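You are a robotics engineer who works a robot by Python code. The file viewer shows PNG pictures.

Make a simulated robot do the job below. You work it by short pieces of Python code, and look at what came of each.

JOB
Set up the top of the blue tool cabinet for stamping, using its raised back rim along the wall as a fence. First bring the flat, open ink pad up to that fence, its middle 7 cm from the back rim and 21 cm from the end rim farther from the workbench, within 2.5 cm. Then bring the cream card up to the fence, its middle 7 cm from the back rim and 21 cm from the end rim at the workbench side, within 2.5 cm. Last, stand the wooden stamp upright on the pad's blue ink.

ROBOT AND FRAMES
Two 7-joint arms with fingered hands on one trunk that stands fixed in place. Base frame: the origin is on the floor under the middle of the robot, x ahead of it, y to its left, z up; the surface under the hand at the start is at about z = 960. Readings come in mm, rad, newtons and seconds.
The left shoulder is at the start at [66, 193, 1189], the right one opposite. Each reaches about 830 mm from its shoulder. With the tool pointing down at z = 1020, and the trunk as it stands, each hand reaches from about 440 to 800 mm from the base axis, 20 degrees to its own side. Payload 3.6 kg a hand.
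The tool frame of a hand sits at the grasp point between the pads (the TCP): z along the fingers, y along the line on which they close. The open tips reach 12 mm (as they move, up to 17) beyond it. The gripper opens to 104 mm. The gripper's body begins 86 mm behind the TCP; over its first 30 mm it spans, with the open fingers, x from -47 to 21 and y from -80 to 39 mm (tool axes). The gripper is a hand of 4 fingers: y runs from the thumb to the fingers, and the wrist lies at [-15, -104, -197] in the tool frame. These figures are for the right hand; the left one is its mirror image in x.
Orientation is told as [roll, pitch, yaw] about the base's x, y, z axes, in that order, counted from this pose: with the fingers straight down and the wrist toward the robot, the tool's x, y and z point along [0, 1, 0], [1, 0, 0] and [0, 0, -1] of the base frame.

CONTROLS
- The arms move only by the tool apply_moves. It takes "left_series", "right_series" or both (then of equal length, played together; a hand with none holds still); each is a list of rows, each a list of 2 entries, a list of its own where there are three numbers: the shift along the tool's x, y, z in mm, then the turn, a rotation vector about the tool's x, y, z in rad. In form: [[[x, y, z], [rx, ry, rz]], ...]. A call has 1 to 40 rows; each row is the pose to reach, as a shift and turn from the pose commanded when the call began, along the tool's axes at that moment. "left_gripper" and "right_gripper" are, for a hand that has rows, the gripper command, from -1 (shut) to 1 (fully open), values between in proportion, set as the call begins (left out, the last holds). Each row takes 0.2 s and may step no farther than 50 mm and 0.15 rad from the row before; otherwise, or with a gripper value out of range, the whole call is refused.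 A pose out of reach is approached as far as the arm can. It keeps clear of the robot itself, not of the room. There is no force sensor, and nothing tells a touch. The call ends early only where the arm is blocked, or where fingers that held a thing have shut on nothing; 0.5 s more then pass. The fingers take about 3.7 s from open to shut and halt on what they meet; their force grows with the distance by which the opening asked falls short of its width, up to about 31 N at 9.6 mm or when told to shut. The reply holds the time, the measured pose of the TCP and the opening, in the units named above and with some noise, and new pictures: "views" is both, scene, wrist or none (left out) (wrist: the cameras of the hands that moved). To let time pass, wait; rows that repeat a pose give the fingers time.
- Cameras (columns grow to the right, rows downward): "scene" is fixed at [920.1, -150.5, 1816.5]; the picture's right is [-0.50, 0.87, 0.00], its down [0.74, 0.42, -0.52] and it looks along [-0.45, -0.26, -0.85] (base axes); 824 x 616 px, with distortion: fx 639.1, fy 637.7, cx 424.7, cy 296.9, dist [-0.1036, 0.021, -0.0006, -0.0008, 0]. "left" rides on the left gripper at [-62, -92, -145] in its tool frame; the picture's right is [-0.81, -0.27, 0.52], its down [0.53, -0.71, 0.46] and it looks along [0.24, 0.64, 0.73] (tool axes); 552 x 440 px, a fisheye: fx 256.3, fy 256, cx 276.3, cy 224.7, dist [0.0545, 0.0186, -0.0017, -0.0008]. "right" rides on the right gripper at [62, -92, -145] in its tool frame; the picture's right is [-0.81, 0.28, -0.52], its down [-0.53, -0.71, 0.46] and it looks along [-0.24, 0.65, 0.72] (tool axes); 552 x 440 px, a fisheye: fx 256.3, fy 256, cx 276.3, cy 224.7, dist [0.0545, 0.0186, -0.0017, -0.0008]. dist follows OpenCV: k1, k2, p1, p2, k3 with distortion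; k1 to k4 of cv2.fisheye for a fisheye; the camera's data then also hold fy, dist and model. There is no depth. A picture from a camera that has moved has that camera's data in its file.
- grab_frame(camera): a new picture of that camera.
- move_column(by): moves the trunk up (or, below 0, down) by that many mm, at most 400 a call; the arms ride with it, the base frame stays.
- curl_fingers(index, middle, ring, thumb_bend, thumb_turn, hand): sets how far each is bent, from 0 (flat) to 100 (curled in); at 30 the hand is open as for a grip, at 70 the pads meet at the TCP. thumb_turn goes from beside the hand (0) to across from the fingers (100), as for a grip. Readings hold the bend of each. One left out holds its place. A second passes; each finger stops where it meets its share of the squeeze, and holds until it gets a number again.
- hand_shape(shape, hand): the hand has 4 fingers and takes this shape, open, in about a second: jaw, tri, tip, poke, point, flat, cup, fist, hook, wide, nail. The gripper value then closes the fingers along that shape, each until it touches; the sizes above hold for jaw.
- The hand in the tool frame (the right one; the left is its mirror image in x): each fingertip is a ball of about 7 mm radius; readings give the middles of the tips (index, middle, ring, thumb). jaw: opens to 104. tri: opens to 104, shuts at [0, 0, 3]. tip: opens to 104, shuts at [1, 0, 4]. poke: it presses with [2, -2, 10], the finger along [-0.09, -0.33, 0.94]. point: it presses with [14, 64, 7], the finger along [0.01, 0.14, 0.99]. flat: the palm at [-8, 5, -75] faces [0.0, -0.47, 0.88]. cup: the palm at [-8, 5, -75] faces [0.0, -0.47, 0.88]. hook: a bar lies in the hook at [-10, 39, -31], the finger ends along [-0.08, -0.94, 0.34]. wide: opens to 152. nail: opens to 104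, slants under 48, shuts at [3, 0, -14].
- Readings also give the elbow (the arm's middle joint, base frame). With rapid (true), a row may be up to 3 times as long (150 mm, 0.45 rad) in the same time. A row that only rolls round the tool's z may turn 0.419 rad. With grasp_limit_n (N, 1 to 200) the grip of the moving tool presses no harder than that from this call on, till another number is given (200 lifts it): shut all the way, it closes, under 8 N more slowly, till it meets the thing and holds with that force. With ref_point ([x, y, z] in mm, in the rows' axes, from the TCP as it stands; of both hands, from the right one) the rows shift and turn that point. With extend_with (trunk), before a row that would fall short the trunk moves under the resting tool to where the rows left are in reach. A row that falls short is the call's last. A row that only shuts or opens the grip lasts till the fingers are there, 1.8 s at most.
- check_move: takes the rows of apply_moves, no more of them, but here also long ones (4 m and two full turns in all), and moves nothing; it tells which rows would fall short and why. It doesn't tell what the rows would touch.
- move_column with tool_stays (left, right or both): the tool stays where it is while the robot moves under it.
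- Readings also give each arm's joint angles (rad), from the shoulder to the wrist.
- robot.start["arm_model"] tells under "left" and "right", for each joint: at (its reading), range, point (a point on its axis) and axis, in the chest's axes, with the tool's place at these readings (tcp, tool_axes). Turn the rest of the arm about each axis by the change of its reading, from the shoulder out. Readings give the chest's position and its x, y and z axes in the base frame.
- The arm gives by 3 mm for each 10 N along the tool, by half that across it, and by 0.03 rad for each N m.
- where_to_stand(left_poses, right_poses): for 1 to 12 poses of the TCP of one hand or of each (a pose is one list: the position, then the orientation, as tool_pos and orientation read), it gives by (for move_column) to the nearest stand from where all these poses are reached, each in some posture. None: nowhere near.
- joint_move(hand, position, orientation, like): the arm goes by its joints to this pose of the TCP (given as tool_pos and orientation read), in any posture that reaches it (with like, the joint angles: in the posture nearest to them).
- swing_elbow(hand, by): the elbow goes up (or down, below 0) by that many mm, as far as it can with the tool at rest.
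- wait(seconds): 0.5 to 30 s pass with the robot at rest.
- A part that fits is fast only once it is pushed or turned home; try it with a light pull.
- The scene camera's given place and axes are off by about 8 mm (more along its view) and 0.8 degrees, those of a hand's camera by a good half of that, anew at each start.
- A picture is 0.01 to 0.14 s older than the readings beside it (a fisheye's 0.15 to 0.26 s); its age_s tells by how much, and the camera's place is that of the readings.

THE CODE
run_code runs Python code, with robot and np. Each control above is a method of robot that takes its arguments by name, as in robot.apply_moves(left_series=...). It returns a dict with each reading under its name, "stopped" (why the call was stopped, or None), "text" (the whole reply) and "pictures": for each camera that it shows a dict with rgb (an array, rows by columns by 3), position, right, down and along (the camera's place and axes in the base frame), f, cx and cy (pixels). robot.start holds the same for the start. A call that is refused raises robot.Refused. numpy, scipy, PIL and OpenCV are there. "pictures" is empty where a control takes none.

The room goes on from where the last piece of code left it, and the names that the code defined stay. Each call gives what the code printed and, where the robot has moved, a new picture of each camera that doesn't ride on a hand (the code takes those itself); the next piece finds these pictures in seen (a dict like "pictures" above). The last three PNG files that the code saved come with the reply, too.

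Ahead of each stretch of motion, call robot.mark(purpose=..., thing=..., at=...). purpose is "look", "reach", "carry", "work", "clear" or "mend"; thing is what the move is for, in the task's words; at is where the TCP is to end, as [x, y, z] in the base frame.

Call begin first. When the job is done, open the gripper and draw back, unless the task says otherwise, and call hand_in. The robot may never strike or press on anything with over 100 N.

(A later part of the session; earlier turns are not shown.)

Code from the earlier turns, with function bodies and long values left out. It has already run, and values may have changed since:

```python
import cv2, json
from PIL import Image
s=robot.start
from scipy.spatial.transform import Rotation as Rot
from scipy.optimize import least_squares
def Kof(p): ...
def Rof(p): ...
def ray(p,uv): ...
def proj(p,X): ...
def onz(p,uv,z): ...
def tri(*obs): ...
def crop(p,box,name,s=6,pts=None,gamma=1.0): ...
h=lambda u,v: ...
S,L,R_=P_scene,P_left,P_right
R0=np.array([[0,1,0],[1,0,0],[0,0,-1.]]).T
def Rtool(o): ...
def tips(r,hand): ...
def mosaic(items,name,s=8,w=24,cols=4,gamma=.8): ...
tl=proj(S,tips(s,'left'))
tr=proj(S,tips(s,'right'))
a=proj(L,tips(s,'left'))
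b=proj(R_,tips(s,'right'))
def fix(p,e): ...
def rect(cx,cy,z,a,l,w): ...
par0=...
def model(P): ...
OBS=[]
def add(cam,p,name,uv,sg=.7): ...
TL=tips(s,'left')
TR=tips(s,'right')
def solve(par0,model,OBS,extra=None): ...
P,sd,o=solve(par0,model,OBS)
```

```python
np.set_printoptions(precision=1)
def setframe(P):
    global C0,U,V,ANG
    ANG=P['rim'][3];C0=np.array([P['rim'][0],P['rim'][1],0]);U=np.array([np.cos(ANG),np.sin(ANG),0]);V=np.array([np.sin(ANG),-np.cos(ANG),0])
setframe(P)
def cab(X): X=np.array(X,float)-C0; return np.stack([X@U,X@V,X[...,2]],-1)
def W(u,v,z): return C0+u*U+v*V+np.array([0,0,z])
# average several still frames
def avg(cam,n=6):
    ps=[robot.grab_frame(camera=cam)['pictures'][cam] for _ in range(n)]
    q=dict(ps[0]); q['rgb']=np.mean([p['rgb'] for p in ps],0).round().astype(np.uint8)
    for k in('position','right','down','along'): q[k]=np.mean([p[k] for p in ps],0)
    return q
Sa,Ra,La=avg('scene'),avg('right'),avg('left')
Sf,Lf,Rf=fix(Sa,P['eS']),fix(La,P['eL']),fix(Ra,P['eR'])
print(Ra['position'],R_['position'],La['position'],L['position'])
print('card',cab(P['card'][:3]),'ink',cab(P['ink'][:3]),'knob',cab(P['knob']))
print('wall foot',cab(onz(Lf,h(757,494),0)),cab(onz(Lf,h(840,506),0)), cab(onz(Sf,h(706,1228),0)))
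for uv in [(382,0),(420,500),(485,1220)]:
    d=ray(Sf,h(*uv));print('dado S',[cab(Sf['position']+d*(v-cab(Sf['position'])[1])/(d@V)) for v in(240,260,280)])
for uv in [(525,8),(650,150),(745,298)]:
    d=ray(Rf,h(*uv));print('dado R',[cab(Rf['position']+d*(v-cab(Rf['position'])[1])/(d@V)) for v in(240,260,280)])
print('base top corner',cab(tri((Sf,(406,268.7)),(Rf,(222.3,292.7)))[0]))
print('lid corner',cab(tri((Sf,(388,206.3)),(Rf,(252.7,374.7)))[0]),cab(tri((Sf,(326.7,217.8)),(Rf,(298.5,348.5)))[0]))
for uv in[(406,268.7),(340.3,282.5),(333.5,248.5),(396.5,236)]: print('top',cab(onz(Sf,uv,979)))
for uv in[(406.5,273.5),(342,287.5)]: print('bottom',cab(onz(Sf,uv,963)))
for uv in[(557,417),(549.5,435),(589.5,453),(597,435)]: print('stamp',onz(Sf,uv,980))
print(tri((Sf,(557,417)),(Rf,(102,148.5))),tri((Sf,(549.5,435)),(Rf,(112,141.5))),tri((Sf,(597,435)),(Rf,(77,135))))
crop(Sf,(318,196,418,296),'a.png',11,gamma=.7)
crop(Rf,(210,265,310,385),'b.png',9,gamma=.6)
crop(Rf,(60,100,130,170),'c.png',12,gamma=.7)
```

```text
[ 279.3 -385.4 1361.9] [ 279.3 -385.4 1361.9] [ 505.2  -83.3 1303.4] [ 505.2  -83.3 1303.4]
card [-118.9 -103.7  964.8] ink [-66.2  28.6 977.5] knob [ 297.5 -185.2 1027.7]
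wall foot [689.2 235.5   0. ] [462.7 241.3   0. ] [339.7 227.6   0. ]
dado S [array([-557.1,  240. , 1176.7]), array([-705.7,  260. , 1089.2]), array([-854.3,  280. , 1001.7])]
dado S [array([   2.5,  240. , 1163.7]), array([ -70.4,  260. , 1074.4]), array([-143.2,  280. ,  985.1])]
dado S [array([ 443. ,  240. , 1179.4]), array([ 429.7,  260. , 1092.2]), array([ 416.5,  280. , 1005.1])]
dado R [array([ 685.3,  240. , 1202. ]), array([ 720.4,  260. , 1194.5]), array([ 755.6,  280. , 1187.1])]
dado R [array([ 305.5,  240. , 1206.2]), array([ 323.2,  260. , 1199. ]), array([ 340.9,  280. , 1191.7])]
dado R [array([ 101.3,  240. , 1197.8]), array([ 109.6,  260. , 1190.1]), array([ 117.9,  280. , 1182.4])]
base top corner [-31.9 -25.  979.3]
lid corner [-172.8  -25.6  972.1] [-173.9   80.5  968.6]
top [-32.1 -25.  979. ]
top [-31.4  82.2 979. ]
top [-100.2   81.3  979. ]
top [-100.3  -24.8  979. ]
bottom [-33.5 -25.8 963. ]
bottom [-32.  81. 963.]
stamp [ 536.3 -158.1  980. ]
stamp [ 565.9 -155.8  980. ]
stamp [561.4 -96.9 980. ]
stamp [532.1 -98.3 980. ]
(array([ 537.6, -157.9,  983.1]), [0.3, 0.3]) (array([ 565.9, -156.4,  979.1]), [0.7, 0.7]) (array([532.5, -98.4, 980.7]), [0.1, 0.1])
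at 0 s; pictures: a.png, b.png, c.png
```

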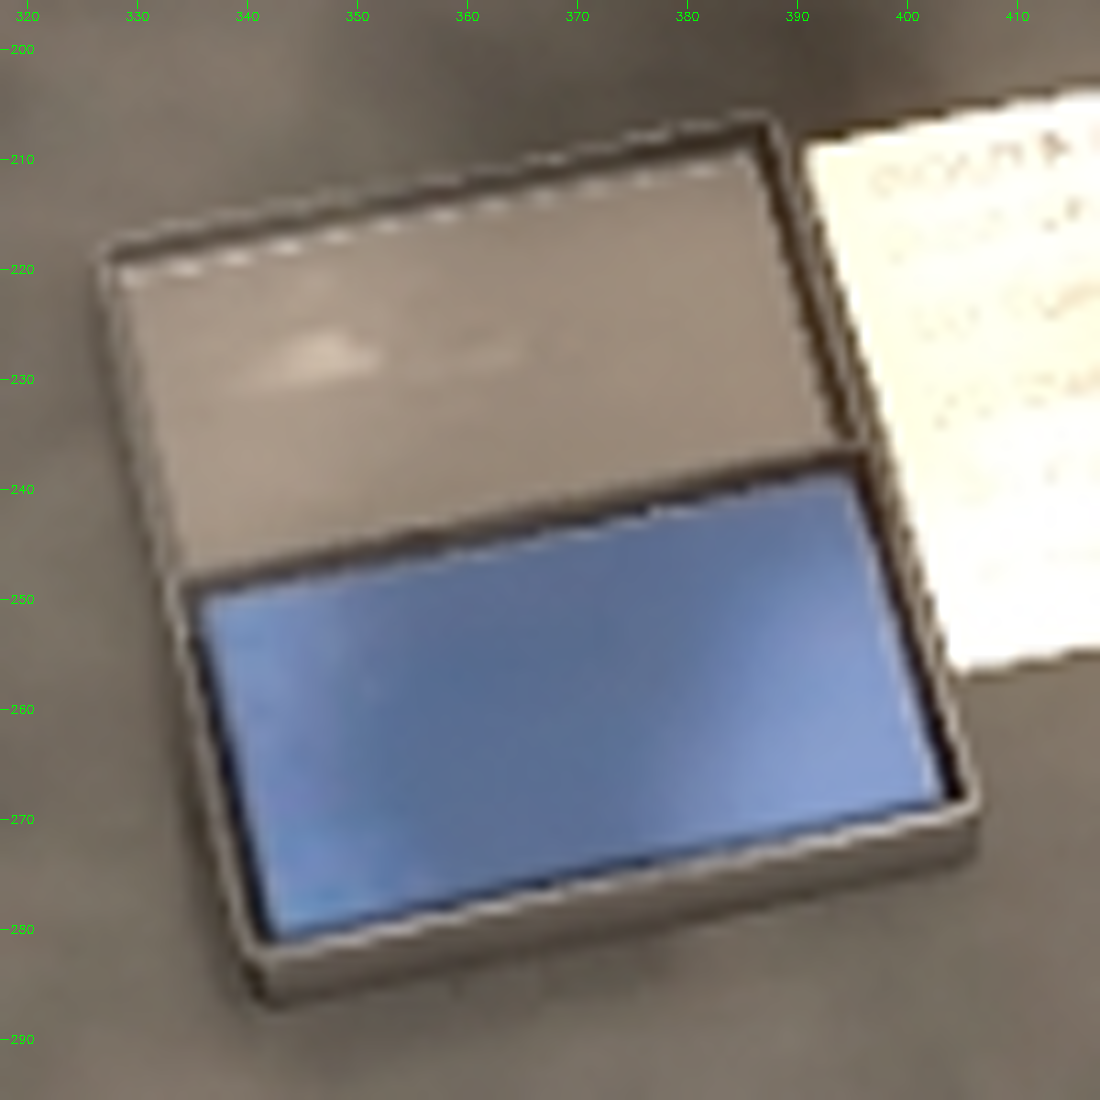

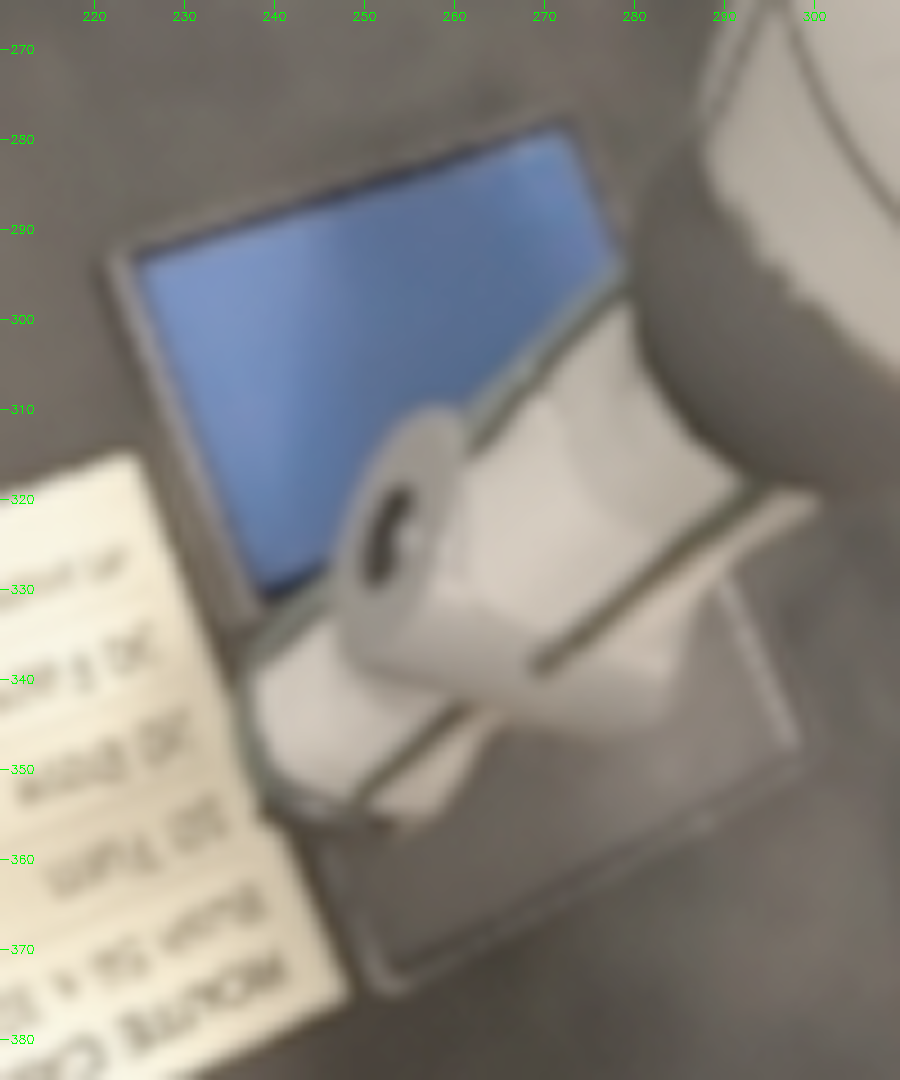

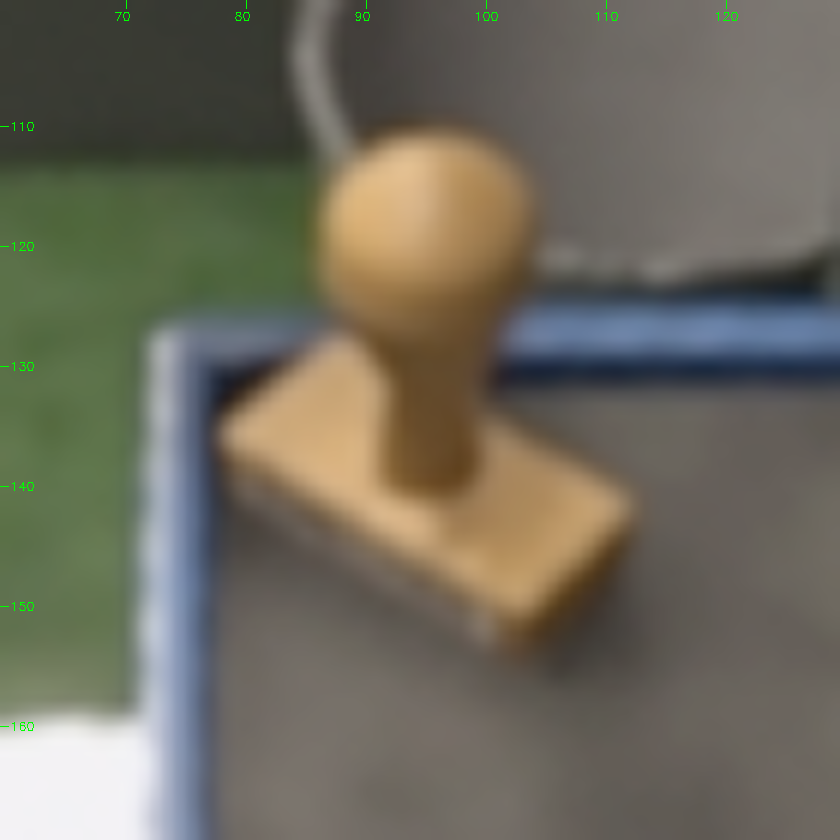

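```python
from scipy.spatial.transform import Slerp
from scipy.interpolate import PchipInterpolator
rs=[robot.grab_frame(camera='right') for _ in range(3)]
print(rs[0].keys())
CMD={'right':[np.array(s['right_tool_pos']),Rtool([0,0,0])],'left':[np.array(s['left_tool_pos']),Rtool([0,0,0])]}
def rows_for(poses,hand='right'):
    p0,Rr=CMD[hand]
    return [[list(map(float,Rr.T@(p-p0))),list(map(float,Rot.from_matrix(Rr.T@R).as_rotvec()))] for p,R in poses]
YAW=ANG-np.pi/2
RY=lambda y:Rtool([0,0,y])
Rv=RY(YAW)
plan=[(W(-124,28.5,1000),Rv),(W(-124,28.5,978),Rv),(W(98,151,978),Rv),(W(90,140,1020),Rv),(W(-115,-110,1010),Rv),(W(-115,-110,976),Rv),(W(-115,140,976),Rv),(W(-115,120,1060),Rv)]
for y in (-20,0,10):
    y=np.radians(y)
    pl=plan+[(np.array([549,-127,1090.]),RY(y)),(np.array([549,-127,1022.]),RY(y)),(np.array([549,-127,1070.]),RY(y)),(W(156,151,1070),RY(y+.73)),(W(156,151,1037),RY(y+.73))]
    print(robot.check_move(right_series=rows_for(pl))['text'])
```

```text
dict_keys(['stopped', 'text', 'taken', 'pictures'])
right hand would fall short: row 12, 13 (row 12: the arm is stretched; short by 25.0 mm and 0.052 rad; no clear posture reaches the last pose from here; it does with the tool turned by [-0.209, -0.489, 0.0] rad about the base axes; with extend_with the robot looks for a place from which the rows are in reach)
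right fingertips at the last pose, as now bent (base frame): [[739.0, -438.0, 1034.0], [746.0, -453.0, 1033.0], [752.0, -469.0, 1037.0], [633.0, -487.0, 1035.0]]
right hand would fall short: row 12, 13 (row 12: the arm is stretched; short by 58.0 mm and 0.105 rad; no clear posture reaches the last pose from here; with extend_with the robot looks for a place from which the rows are in reach)
right fingertips at the last pose, as now bent (base frame): [[727.0, -422.0, 1034.0], [739.0, -434.0, 1033.0], [750.0, -446.0, 1037.0], [643.0, -504.0, 1035.0]]
right hand would fall short: row 12, 13 (row 12: the arm is stretched; short by 76.0 mm and 0.14 rad; no clear posture reaches the last pose from here; with extend_with the robot looks for a place from which the rows are in reach)
right fingertips at the last pose, as now bent (base frame): [[718.0, -415.0, 1034.0], [732.0, -425.0, 1033.0], [746.0, -436.0, 1037.0], [651.0, -511.0, 1035.0]]
at 0 s; pictures: scene
```

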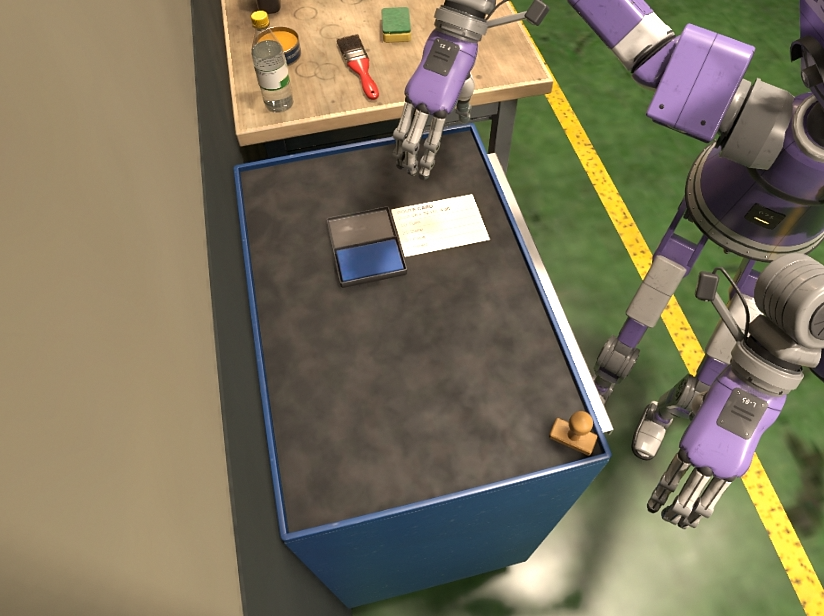

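```python
for y,dy in ((-40,42),(-50,42),(-60,42),(-70,42),(93,-138),(75,-138)):
    y=np.radians(y);dy=np.radians(dy)
    pl=plan+[(np.array([549,-127,1070.]),RY(y)),(np.array([549,-127,1025.]),RY(y)),(np.array([549,-127,1060.]),RY(y)),(W(156,151,1060),RY(y+dy)),(W(156,151,1040),RY(y+dy))]
    print(np.degrees(y),robot.check_move(right_series=rows_for(pl))['text'])
```

```text
-40.0 every row is in reach
right fingertips at the last pose, as now bent (base frame): [[745.0, -457.0, 1037.0], [747.0, -474.0, 1036.0], [747.0, -491.0, 1040.0], [628.0, -467.0, 1038.0]]
-50.0 every row is in reach
right fingertips at the last pose, as now bent (base frame): [[746.0, -467.0, 1037.0], [744.0, -484.0, 1036.0], [742.0, -501.0, 1040.0], [629.0, -457.0, 1038.0]]
-59.99999999999999 every row is in reach
right fingertips at the last pose, as now bent (base frame): [[744.0, -477.0, 1037.0], [740.0, -493.0, 1036.0], [735.0, -510.0, 1040.0], [631.0, -447.0, 1038.0]]
-70.0 right hand would fall short: row 9, 11 (row 9: the arm would meet the other arm; short by 56.0 mm and 0.035 rad; another posture of the arm reaches the last pose; with extend_with the robot looks for a place from which the rows are in reach)
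right fingertips at the last pose, as now bent (base frame): [[741.0, -487.0, 1037.0], [734.0, -502.0, 1036.0], [726.0, -517.0, 1040.0], [635.0, -437.0, 1038.0]]
93.0 every row is in reach
right fingertips at the last pose, as now bent (base frame): [[733.0, -502.0, 1037.0], [721.0, -514.0, 1036.0], [709.0, -526.0, 1040.0], [646.0, -423.0, 1038.0]]
75.0 every row is in reach
right fingertips at the last pose, as now bent (base frame): [[719.0, -514.0, 1037.0], [704.0, -522.0, 1036.0], [689.0, -530.0, 1040.0], [660.0, -412.0, 1038.0]]
at 0 s; pictures: scene
```

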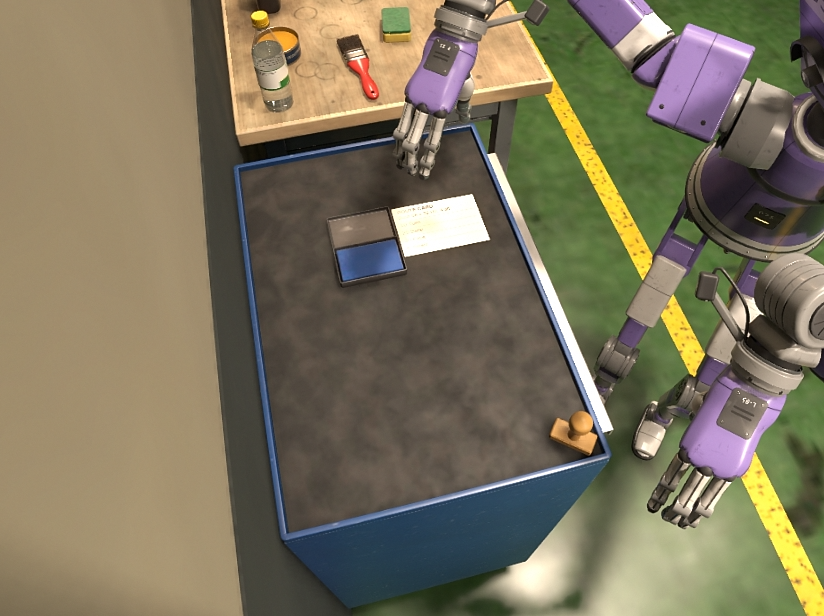

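```python
LOG=[]
def send(poses,hand='right',grip=None,views='wrist',**kw):
    a={hand+'_series':rows_for(poses,hand)}
    if grip is not None: a[hand+'_gripper']=grip
    r=robot.apply_moves(views=views,**a,**kw)
    CMD[hand]=[np.array(poses[-1][0]),poses[-1][1]]
    LOG.append(r); report(r,hand); return r
def report(r,hand='right'):
    p=np.array(r[hand+'_tool_pos'])
    print('stopped',r['stopped'],'t',r['time_s'],'tcp',p,'cab',cab(p),'err',p-CMD[hand][0],'ori',r[hand+'_orientation'],'w',r[hand+'_gripper_width'],'bend',r[hand+'_bend'])
    print(' tips tool',r[hand+'_fingertips'],'\n tips cab',cab(tips(r,hand)).round(1).tolist(),'elbow',cab(r[hand+'_elbow']))
def ease(t): return .5*(t*t*(3-2*t))+.5*t
def bez(ctrl,R1,n,hand='right',e=ease):
    p0,Ra_=CMD[hand]; c=[p0]+[np.array(x,float) for x in ctrl]
    sl=Slerp([0,1],Rot.from_matrix([Ra_,R1])); out=[]
    for i in range(1,n+1):
        t=min(1,e(i/n)); q=list(c)
        while len(q)>1: q=[(1-t)*a+t*b for a,b in zip(q[:-1],q[1:])]
        out.append((q[0],sl(t).as_matrix()))
    return out
robot.mark(purpose='reach',thing='ink pad',at=W(-124,28.5,980).tolist())
r=send(bez([W(-124,28.5,1110),W(-124,28.5,1003)],Rv,10),grip=0.15)
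print(r['text'])
S1,R1=avg('scene'),avg('right'); r1=r
T=tips(r,'right')
crop(S1,(290,110,500,300),'a.png',6,pts=proj(fix(S1,P['eS']),T),gamma=.75)
crop(R1,(0,0,552,440),'b.png',2,pts=proj(fix(R1,P['eR']),np.vstack([T,list(model(P).values())])),gamma=.6)
```

```text
stopped None t 2.5 tcp [ 403.6 -576.8 1001.5] cab [-123.8   28.7 1001.5] err [ 0.3  0.1 -1.5] ori [-0.004, 0.0, -0.787] w 58.5 bend [47.0, 47.0, 47.0, 48.0, 100.0]
 tips tool [[6.5, 37.6, 3.7], [-11.1, 37.0, 4.7], [-26.5, 38.2, 0.5], [-0.3, -37.0, 2.6]] 
 tips cab [[-117.4, 66.3, 997.8], [-135.0, 65.6, 996.8], [-150.4, 66.8, 1001.1], [-123.9, -8.3, 998.9]] elbow [-320.3 -286.6 1279. ]
time_s: 2.5
left_tool_pos: [596.2, -20.6, 1158.5]
left_orientation: [-0.002, 0.0, 0.001]
left_gripper_width: 103.6
left_shape: jaw
left_bend: [30.0, 30.0, 30.0, 30.0, 97.0]
left_fingertips: [[-5.8, 58.4, 3.4], [11.5, 59.4, 3.8], [28.4, 59.9, -0.6], [-0.3, -58.6, 1.8]]
left_joint angles: [2.086, 0.176, -1.086, 1.388, 0.92, -1.768, 0.998]
left_elbow: [376.1, 220.3, 1217.0]
right_tool_pos: [403.6, -576.8, 1001.5]
right_orientation: [-0.004, 0.0, -0.787]
right_gripper_width: 58.5
right_shape: jaw
right_bend: [47.0, 47.0, 47.0, 48.0, 100.0]
right_fingertips: [[6.5, 37.6, 3.7], [-11.1, 37.0, 4.7], [-26.5, 38.2, 0.5], [-0.3, -37.0, 2.6]]
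right_joint angles: [0.939, 1.936, -0.75, 1.85, 1.218, -0.878, 1.115]
right_elbow: [41.5, -493.8, 1279.0]
right joints allow a turn about the tool's z of: [1.047, -2.269]
trunk travel left (down, up): [-421.0, 115.0]
chest position: [48.1, 1.3, 1196.8]
chest axes: [[0.8957, 0.0, -0.4446], [0.0, 1.0, 0.0], [0.4446, 0.0, 0.8957]]
at 3 s; pictures: scene, a.png, b.png
```

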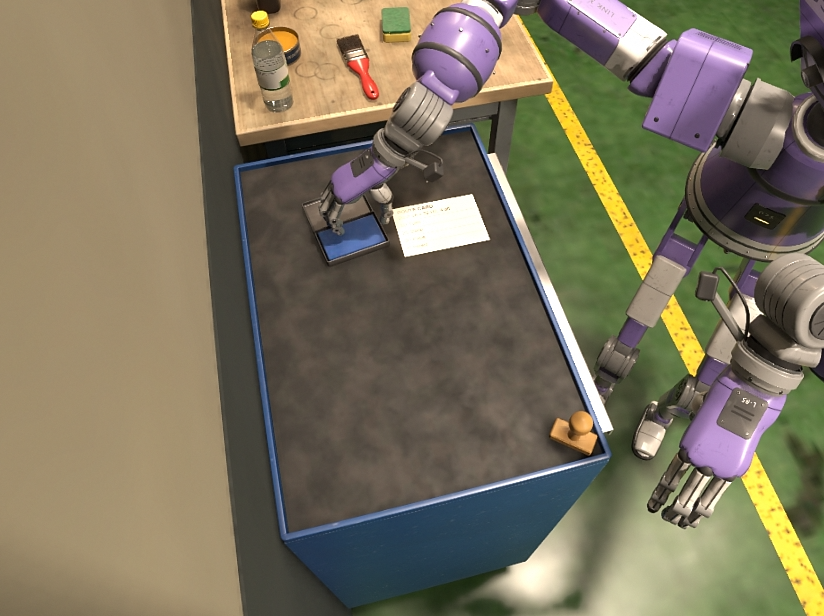

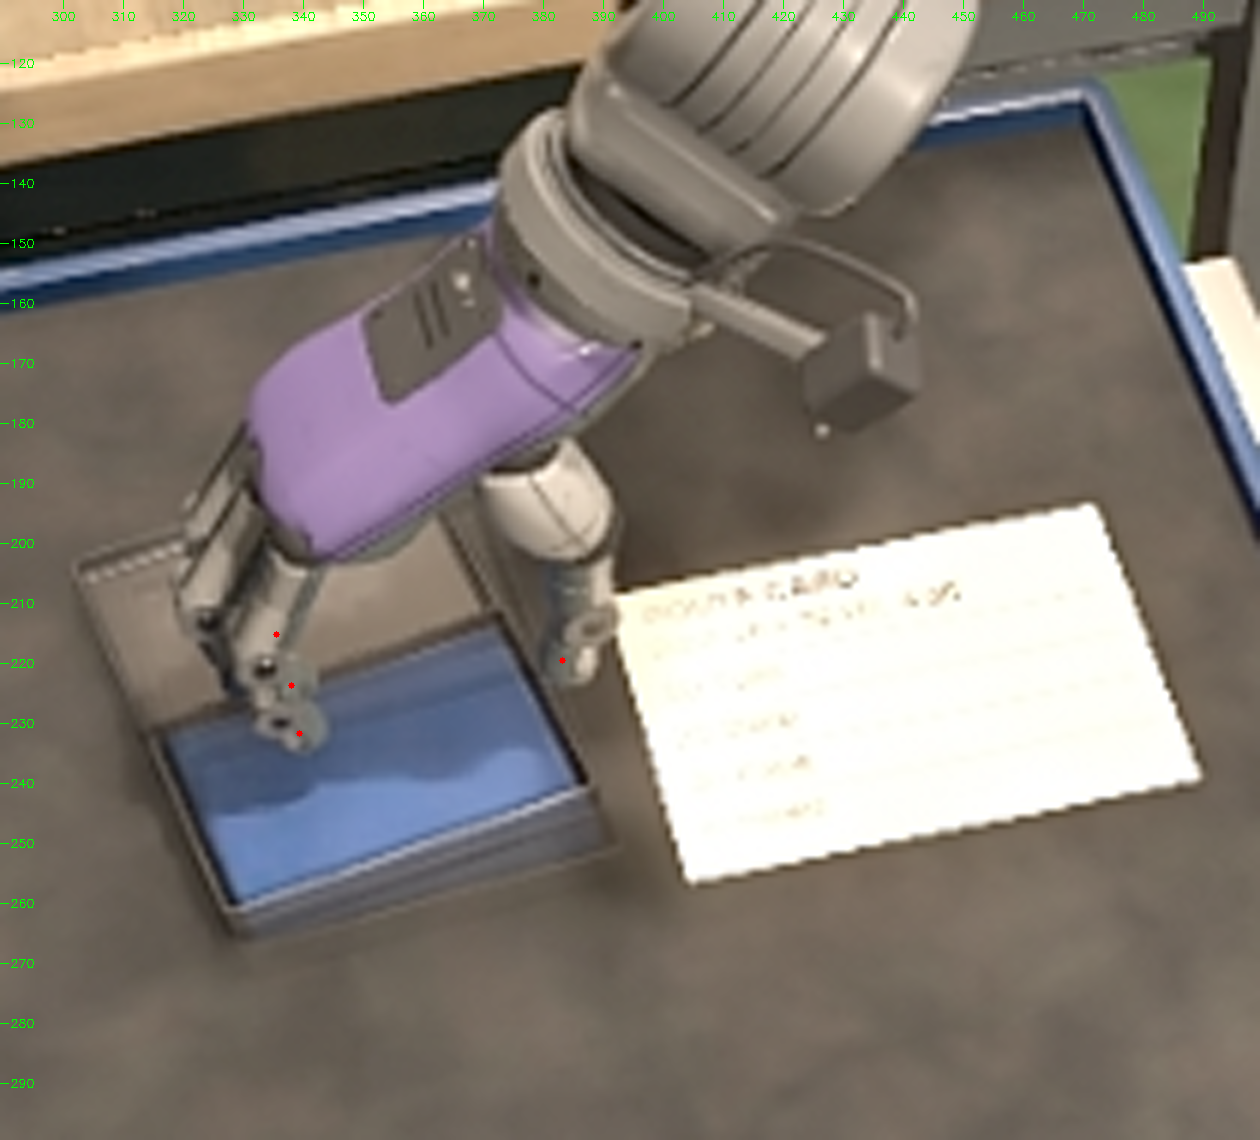

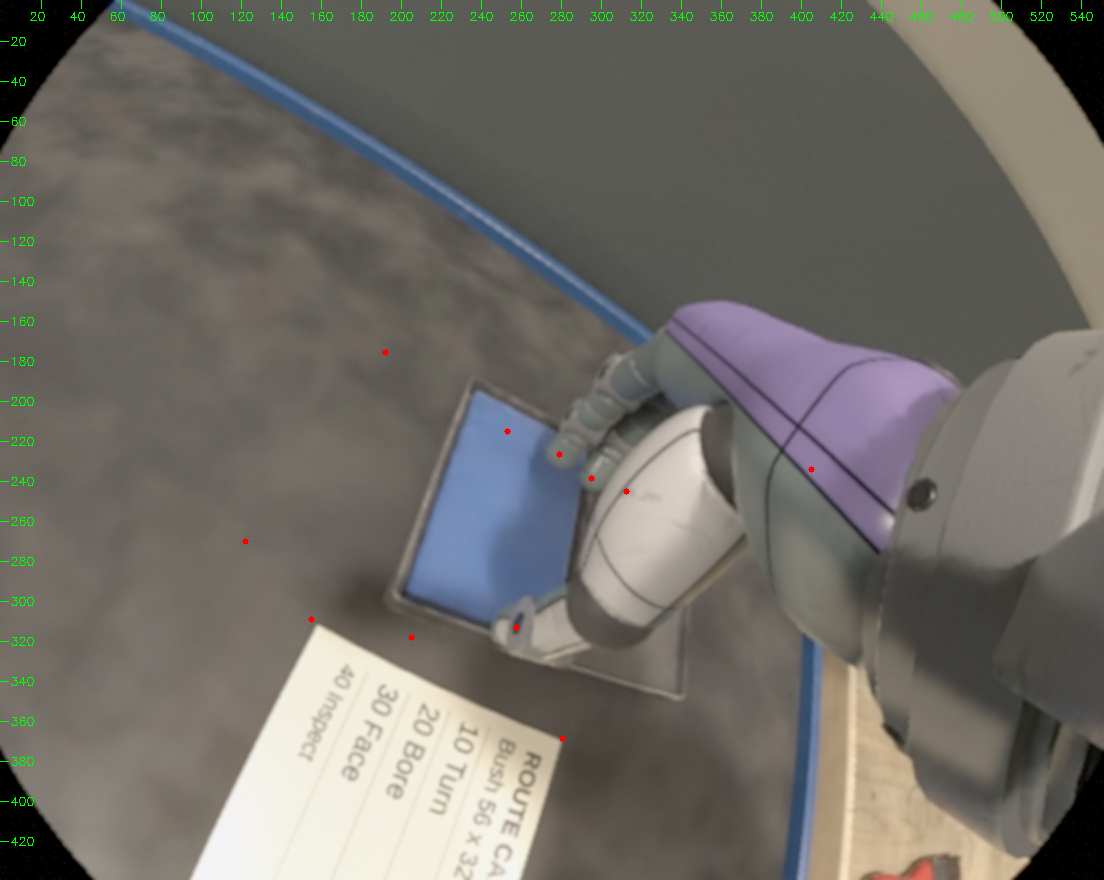

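```python
fs=[robot.grab_frame(camera='scene') for _ in range(4)]
print([f['text'] for f in fs])
fr=robot.grab_frame(camera='right')['pictures']['right']
ps=[f['pictures']['scene'] for f in fs]
mosaic([(seen['scene'],(355,228))]+[(p,(355,228)) for p in (ps[0],ps[3])]+[(S1,(355,228))],'a.png',s=5,w=65,cols=2,gamma=.75)
mosaic([(r1['pictures']['right'],(250,270)),(fr,(250,270))],'b.png',s=3,w=130,cols=2,gamma=.6)
```

```text
['taken', 'taken', 'taken', 'taken']
at 3 s; pictures: a.png, t.png, b.png
```

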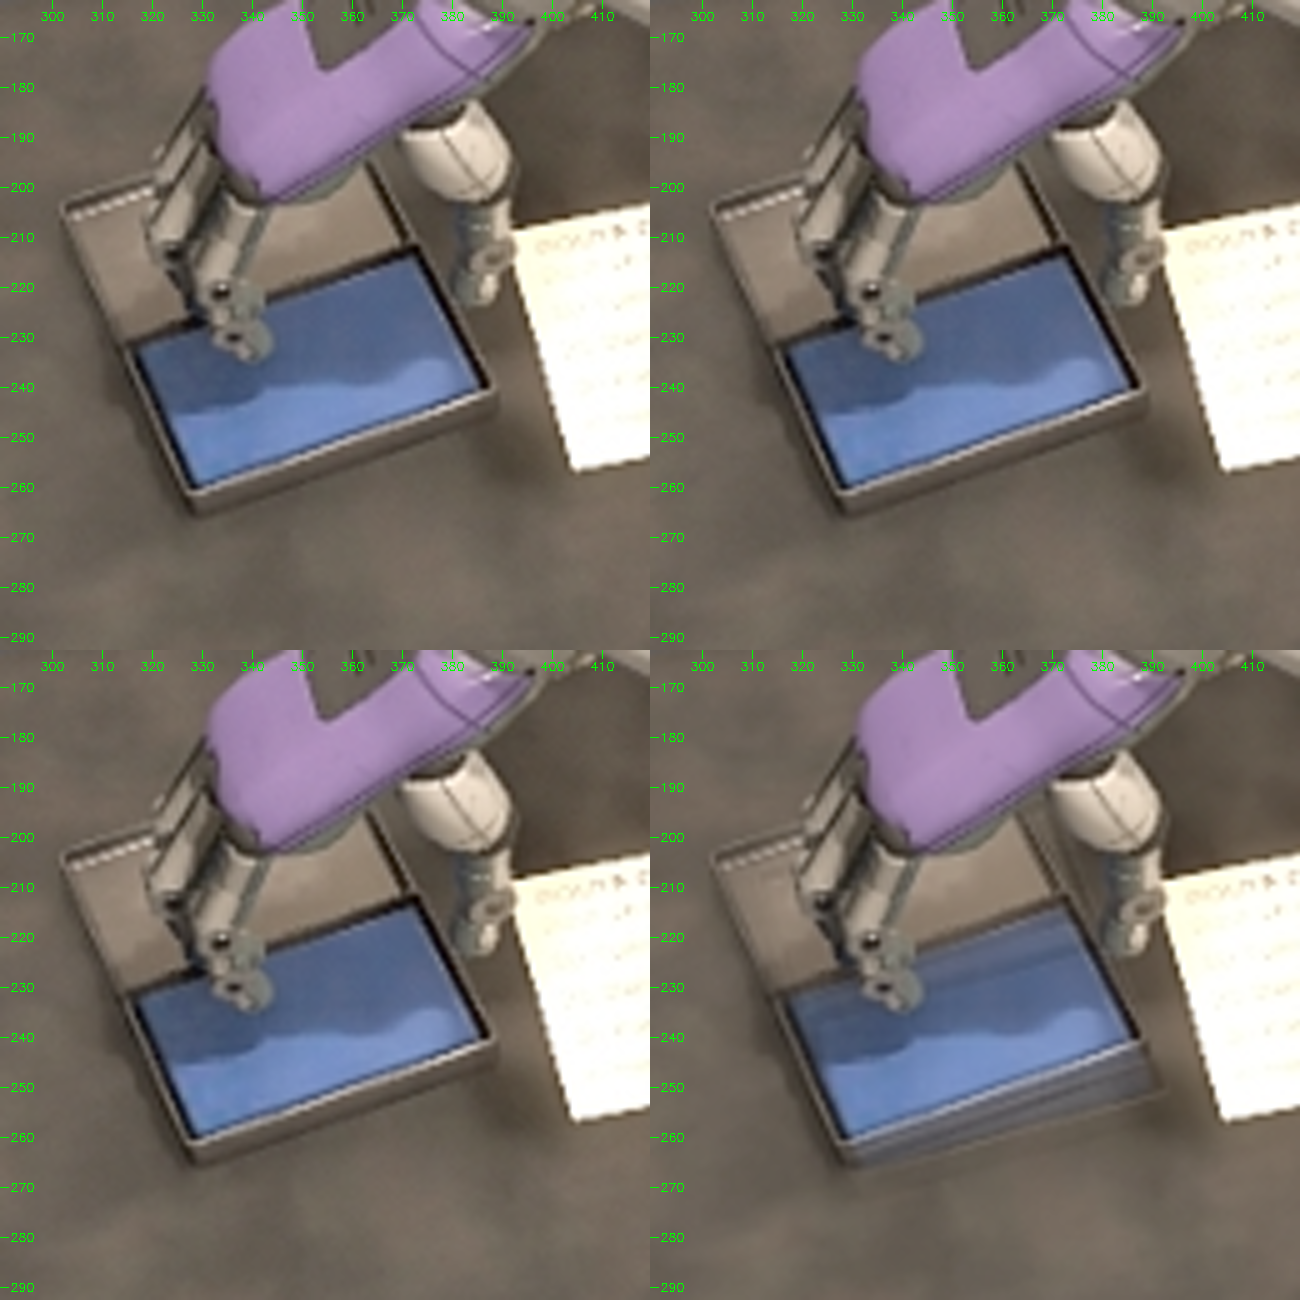

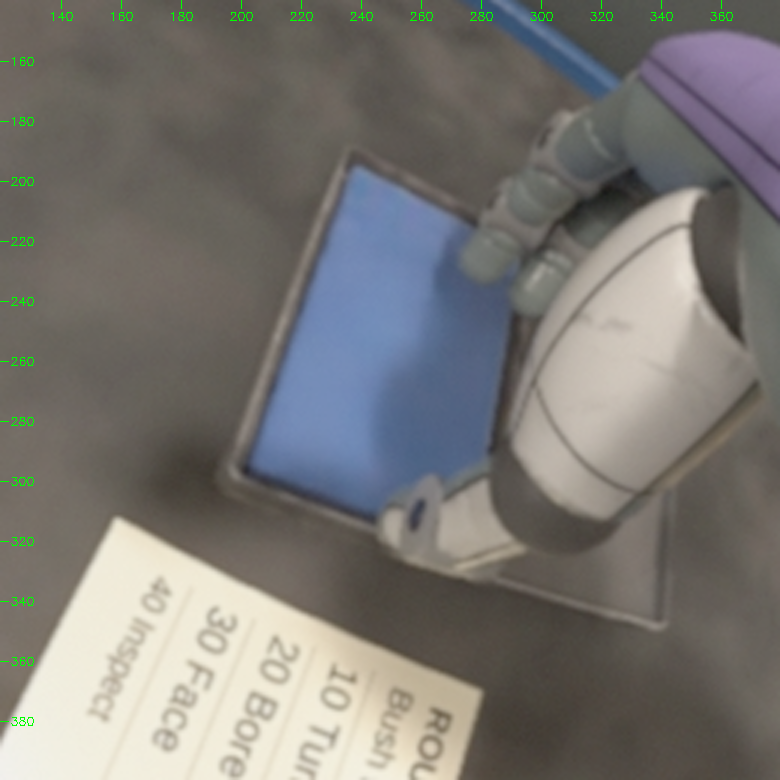

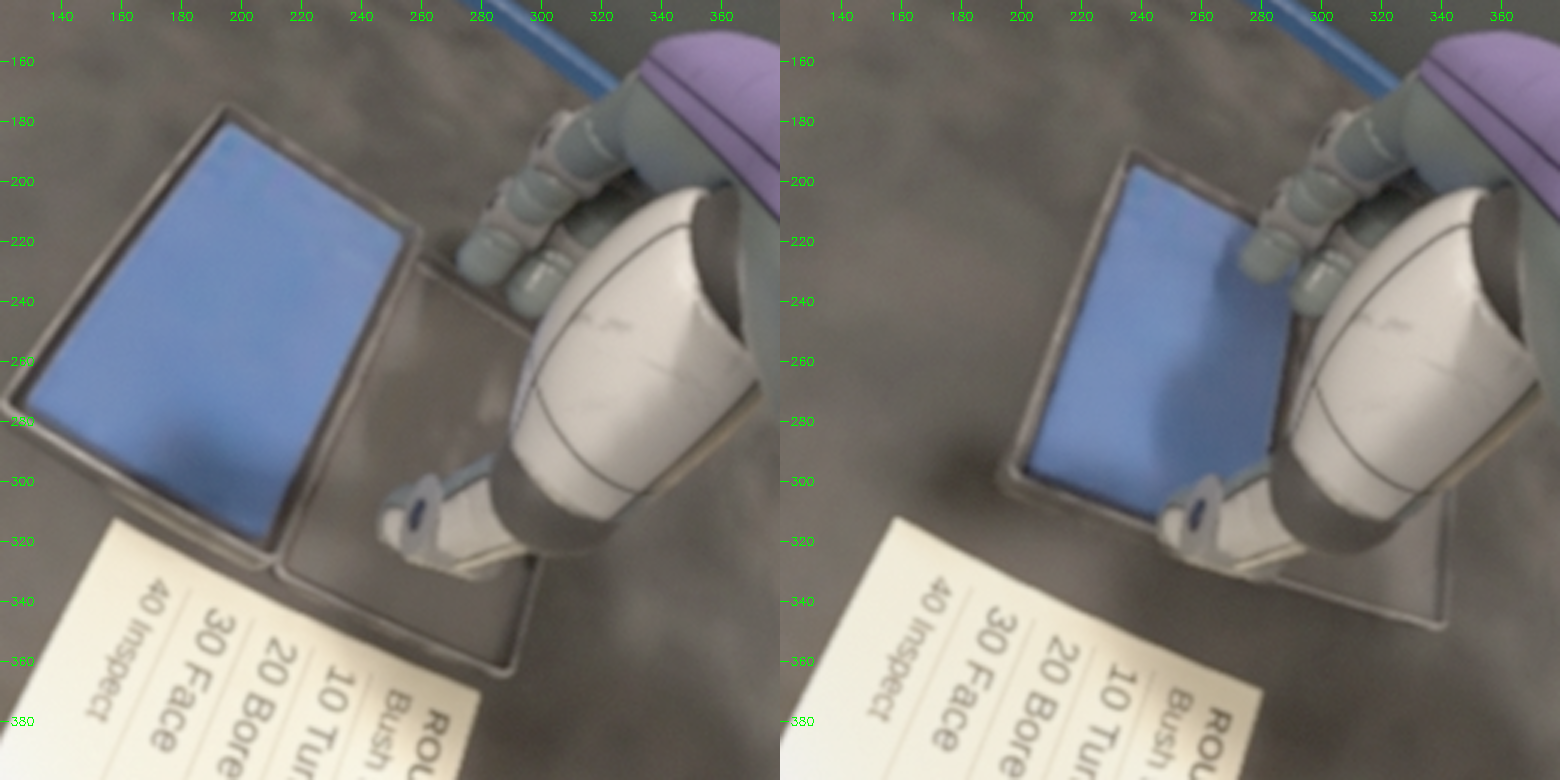

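```python
S1,R1=avg('scene',4),avg('right',4)
Rp=r1['pictures']['right']
def model(P):
    M={}
    for n in P:
        if n.startswith(('rim','card','ink')):
            q=P[n]
            if len(q)==3: b=P[n[:-1]]; q=[q[0],q[1],b[2],q[2],b[4],b[5]]
            for i,X in enumerate(rect(*q)): M[n+str(i)]=X
    M['knob']=P['knob']; return M
for n,uv in dict(ink3=(196,180.3),ink0=(127.7,273.7),ink1=(207.7,320.7),ink2=(254.7,218.7),card3=(158,312),card2=(280.3,370)).items(): add('eR',Rp,n,uv,1.)
for n,uv in dict(inkB3=(237.3,194.3),inkB0=(201.7,295.3),card3=(158,311.7),card2=(280.7,369.5)).items(): add('eR',R1,n,uv,1.)
for n,uv in dict(inkB0=(387,240),inkB1=(372.8,212.8),inkB2=(316.8,232),inkB3=(328.6,260)).items(): add('eS',S1,n,uv)
T=tips(r1,'right')
add('eS',S1,T[0],(340.3,231),1.2);add('eS',S1,T[3],(383.5,220),1.2);add('eR',R1,T[0],(280.5,226),1.5);add('eR',R1,T[1],(297.5,237),1.5)
par=dict(P);par['inkB']=np.array([*W(-110,50,0)[:2],ANG+.2])
P,sd,o=solve(par,model,OBS)
setframe(P)
np.set_printoptions(precision=3)
for k in P: print(k,P[k],sd[k])
print(o.cost,o.fun.round(1))
np.set_printoptions(precision=1)
print(cab([*P['inkB'][:2],0]),np.degrees(P['inkB'][2]-ANG))
Rpf=fix(Rp,P['eR']);R1f=fix(R1,P['eR']);Sf=fix(S1,P['eS'])
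print('lid corner pre',cab(tri((Sf,(388,206.3)),(Rpf,(290,365)),(fix(R_,P['eR']),(252.7,374.7)))[0]))
print('lid corners post',cab(onz(R1f,(341,349),970)),cab(onz(Sf,(302,204),970)))
print(Rp['position'],R1['position'])
crop(Rp,(180,200,320,380),'a.png',6,gamma=.6)
```

```text
eS [-1.092 -7.608 -4.886  0.008 -0.005 -0.021] [2.677 2.791 1.67  0.003 0.003 0.002]
eL [-0.698 -1.041  3.121 -0.     0.001  0.005] [1.37  1.467 1.843 0.004 0.005 0.003]
eR [ 2.779  1.816 -5.946 -0.01  -0.003  0.002] [0.811 0.76  1.084 0.002 0.002 0.002]
rim [ 469.488 -468.66   969.352    0.786  669.617  450.512] [0.854 1.04  1.784 0.002 1.982 1.499]
card [ 310.347 -480.589  959.783    0.784  107.441  149.767] [0.756 0.835 1.714 0.004 0.897 0.797]
ink [ 442.015 -537.345  974.576    0.781   64.214  100.199] [0.604 0.801 1.301 0.006 0.611 0.624]
knob [ 548.761 -126.501 1026.296] [0.949 0.852 1.789]
inkB [ 421.405 -584.535    0.929] [0.713 0.99  0.008]
51.94953300730992 [-0.1 -0.1  0.3 -0.6 -0.2 -0.6  0.3  0.1  0.  -0.1  0.3 -0.4 -0.6 -0.6 -0.6 -0.4 -0.3 -0.2  0.1 -1.7 -0.7 -2.1 -0.9 -1.4 -0.   0.3 -0.4  0.   0.2  0.2  0.3
  0.1  0.5  0.7  0.4 -0.  -0.6 -0.8  0.2  0.1  0.  -0.4 -0.7  0.5 -0.9  0.6  0.   1.1  0.8 -0.2 -0.1  0.4 -0.  -0.2 -0.  -0.4  0.1 -0.  -0.1 -0.4 -0.2 -0.7
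  0.4 -0.4  0.2 -1.  -0.4  0.3 -0.  -0.1 -0.2 -0.8  0.5 -0.   0.3  0.3  0.2 -1.1 -1.6 -1.2 -2.2 -0.4  0.2 -0.2  0.1 -0.1 -0.2 -0.2  0.2 -0.4  1.5  0.2  3.8
  1.1 -0.3 -0.2 -0.5 -0.  -0.1  4.   1.4  3.   1.2  0.6  0.9  2.  -1.1 -0.1 -0.6 -1.  -0.7 -0.  -1.4  0.7 -0.2 -1.3 -0.5  0.7 -0.4 -1.8 -0.2 -0.3  0.6 -0.
  0.1  0.9  0.8  0.5 -1.2 -1.7 -0.5  0.3]
[-116.    47.8    0. ] 8.19711290364988
lid corner pre [-175.3  -25.2  968.3]
lid corners post [-226.8    6.   970. ] [-213.   118.8  970. ]
[ 383.2 -466.7 1145.4] [ 383.  -466.6 1145.5]
at 3 s; pictures: a.png
```

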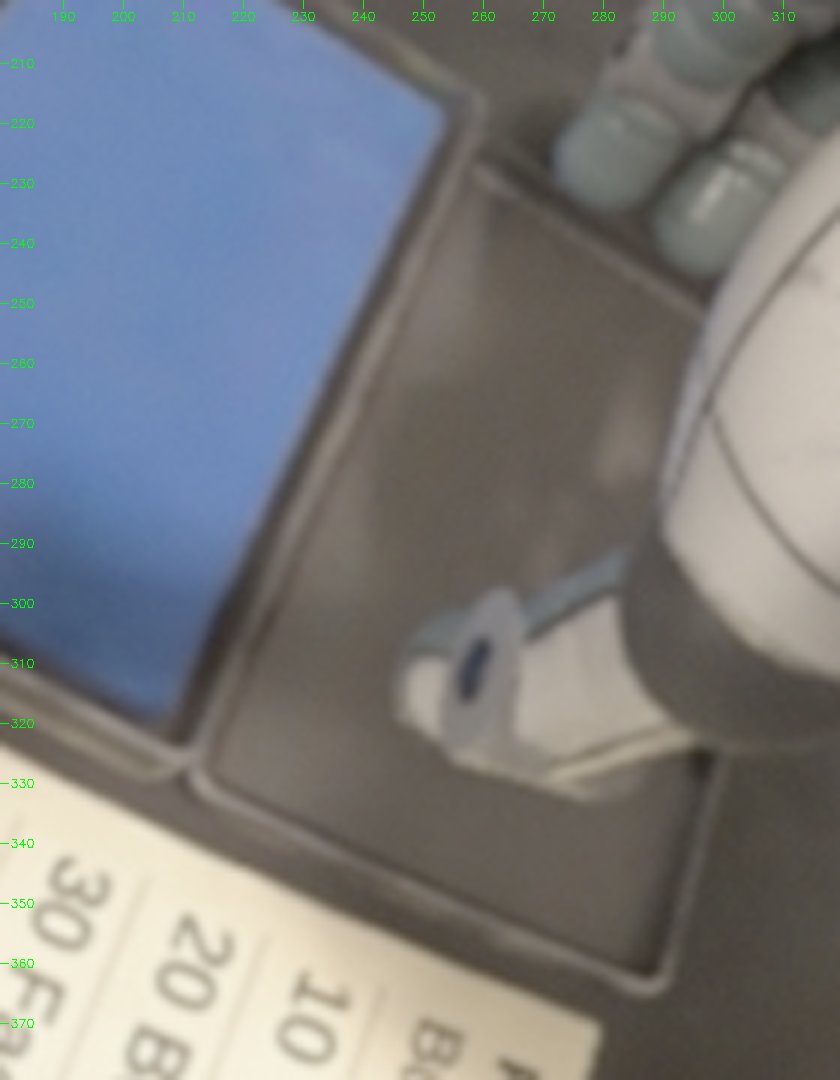

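```python
OBS=[o_ for o_ in OBS if not(isinstance(o_[2],str) and o_[2].startswith('ink'))]
def padpts(q,d):
    # q: middle x,y,angle ; d: half gap, part length, width, z base top, z lid top
    Uq=np.array([np.cos(q[2]),np.sin(q[2])]);off=d[0]+d[1]/2
    return rect(*(q[:2]+off*Uq),d[3],q[2],d[1],d[2]),rect(*(q[:2]-off*Uq),d[4],q[2],d[1],d[2])
def model(P):
    M={}
    for n in P:
        if n.startswith(('rim','card')):
            q=P[n]
            if len(q)==3: b=P[n[:-1]]; q=[q[0],q[1],b[2],q[2],b[4],b[5]]
            for i,X in enumerate(rect(*q)): M[n+str(i)]=X
        if n.startswith('pad'):
            b,l=padpts(P[n],P['dims'])
            for i in range(4): M['base'+n[3:]+str(i)]=b[i];M['lid'+n[3:]+str(i)]=l[i]
    M['knob']=P['knob']; return M
def adds(cam,p,sg,**k):
    for n,uv in k.items(): add(cam,p,n,uv,sg)
adds('eS',S,.7,base0=(406,268.7),base1=(396.5,236),base2=(333.5,248.5),base3=(340.3,282.5),lid1=(388,206.3),lid2=(326.7,217.8))
adds('eR',R_,.8,base0=(222.3,292.7),lid1=(252.7,374.7),lid2=(298.5,348.5))
adds('eR',Rp,1.,base0=(122,274.7),base1=(209.5,326),base2=(258.5,216.5),base3=(195,174.7),lid0=(211,329.5),lid1=(290,365),lid3=(258,227.5))
adds('eR',R1,1.,baseB0=(196.7,296.3),baseB3=(236.3,188.7),lidB1=(341,349))
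adds('eS',S1,.7,baseB0=(388.6,240.4),baseB3=(328,261.4),lidB2=(302,204.3),baseB2=(315,231.2))
par={k:v for k,v in P.items() if not k.startswith('ink')}
par['pad']=np.array([*W(-102,28,0)[:2],ANG]);par['padB']=np.array([*W(-152,53,0)[:2],ANG+.14]);par['dims']=np.array([1,70,108,977,969.])
P,sd,o=solve(par,model,OBS);setframe(P)
np.set_printoptions(precision=3)
for k in P: print(k,P[k],sd[k])
print(o.cost,o.fun.round(1))
np.set_printoptions(precision=1)
print(cab([*P['padB'][:2],0]),np.degrees(P['padB'][2]-ANG),cab(P['card'][:3]))
```

```text
eS [-1.496 -6.604 -4.589  0.01  -0.004 -0.021] [2.621 2.76  1.668 0.003 0.003 0.002]
eL [-0.75  -1.033  2.932  0.     0.001  0.005] [1.37  1.467 1.841 0.004 0.005 0.003]
eR [ 2.314  1.903 -6.365 -0.009 -0.002  0.002] [0.804 0.765 1.079 0.002 0.002 0.002]
rim [ 469.357 -468.465  970.161    0.786  669.248  450.043] [0.862 1.03  1.784 0.002 1.995 1.496]
card [ 310.469 -480.141  960.699    0.785  107.165  149.556] [0.766 0.819 1.682 0.004 0.89  0.802]
knob [ 548.682 -126.539 1026.784] [0.947 0.847 1.782]
pad [ 415.644 -563.067    0.783] [0.584 0.841 0.004]
padB [ 399.432 -613.152    0.921] [0.717 1.049 0.006]
dims [  2.965  69.065 106.449 976.706 965.236] [0.407 0.569 0.581 1.253 1.55 ]
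60.1361587031428 [ 0.1 -0.1  0.2 -0.4 -0.2 -0.6  0.2  0.1  0.1 -0.   0.3 -0.1 -0.5 -0.4 -0.4 -0.3  0.1  0.3 -0.4  0.   0.2  0.1  0.3  0.1  0.6  0.6  0.3  0.1 -0.5 -0.7  0.2
  0.2  0.1 -0.5 -0.7  0.3 -0.9  0.5  0.1 -0.2  0.1 -0.3  0.2  0.   0.  -0.3 -0.2 -0.7  0.3 -0.3  0.1 -1.  -0.4  0.4  0.  -0.  -0.2 -0.8  0.6  0.1  0.4  0.4
  0.4 -1.1 -0.1 -0.2  0.4 -0.4 -0.2 -0.2 -0.2 -0.  -1.2  0.1 -0.7 -0.8 -0.6  0.1 -1.2  0.8 -0.7 -0.4 -0.5 -1.  -0.6 -1.4 -0.  -1.5 -1.4 -0.2 -0.1 -0.4  0.5
  0.1 -0.7  0.9  1.4  1.  -2.5 -0.3  0.2 -0.2  0.1 -0.  -1.1 -0.7  1.1  1.6 -2.2 -0.1  0.1 -1.9  3.4  1.2  1.4  0.6 -0.2 -1.8  1.1  4.6 -0.5  2.4  3.2  0.
  0.7  0.8 -0.2 -1.1 -0.5  0.8 -0.4 -1.8 -0.2 -0.3  0.6  0.   0.1  0.9  0.7  0.5 -1.3 -1.5 -0.3  0.4]
[-151.8   52.7    0. ] 7.7047277397666 [-120.5 -104.2  960.7]
at 3 s; pictures: none, as the robot has not moved
```

```python
q=P['padB'];Up=np.array([np.cos(q[2]),np.sin(q[2]),0])
g=np.array([q[0],q[1],0])-26*Up
TILT=Rot.from_rotvec([-0.02,0,0]).as_matrix()
Rg=RY(q[2]-np.pi/2)@TILT
Z=lambda z:np.array([0,0,z])
chk=robot.grab_frame(camera='scene')['pictures']['scene']
d=np.abs(chk['rgb'][180:280,290:400].astype(int)-S1['rgb'][180:280,290:400]).mean();print('diff',d)
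assert d<5
robot.mark(purpose='reach',thing='ink pad',at=(g+Z(971.5)).tolist())
path=bez([g+Z(1005),g+Z(1003),g+Z(984)],Rg,5)+[(g+Z(976),Rg),(g+Z(971.5),Rg)]
r=send(path);r2=r
def look(r,box,n=3):
    Sx,Rx=avg('scene',n),avg('right',n);T=tips(r,'right')
    crop(Sx,box,'a.png',6,pts=proj(fix(Sx,P['eS']),T),gamma=.75)
    crop(Rx,(60,80,420,420),'b.png',3,gamma=.6)
    return Sx,Rx
S2,R2=look(r,(280,150,430,280))
```

```text
diff 0.7226666666666667
stopped None t 4.6 tcp [ 382.3 -633.4  976.1] cab [-178.2   54.9  976.1] err [-1.4  0.4  4.6] ori [-0.001, -0.018, -0.649] w 58.6 bend [47.0, 47.0, 47.0, 48.0, 100.0]
 tips tool [[6.5, 37.6, 3.7], [-11.1, 37.0, 4.7], [-26.5, 38.2, 0.5], [0.4, -38.1, 3.0]] 
 tips cab [[-166.7, 91.3, 973.1], [-184.2, 93.1, 972.1], [-199.3, 96.3, 976.3], [-183.0, 17.2, 972.4]] elbow [-324.  -291.3 1277. ]
at 5 s; pictures: scene, a.png, b.png
```

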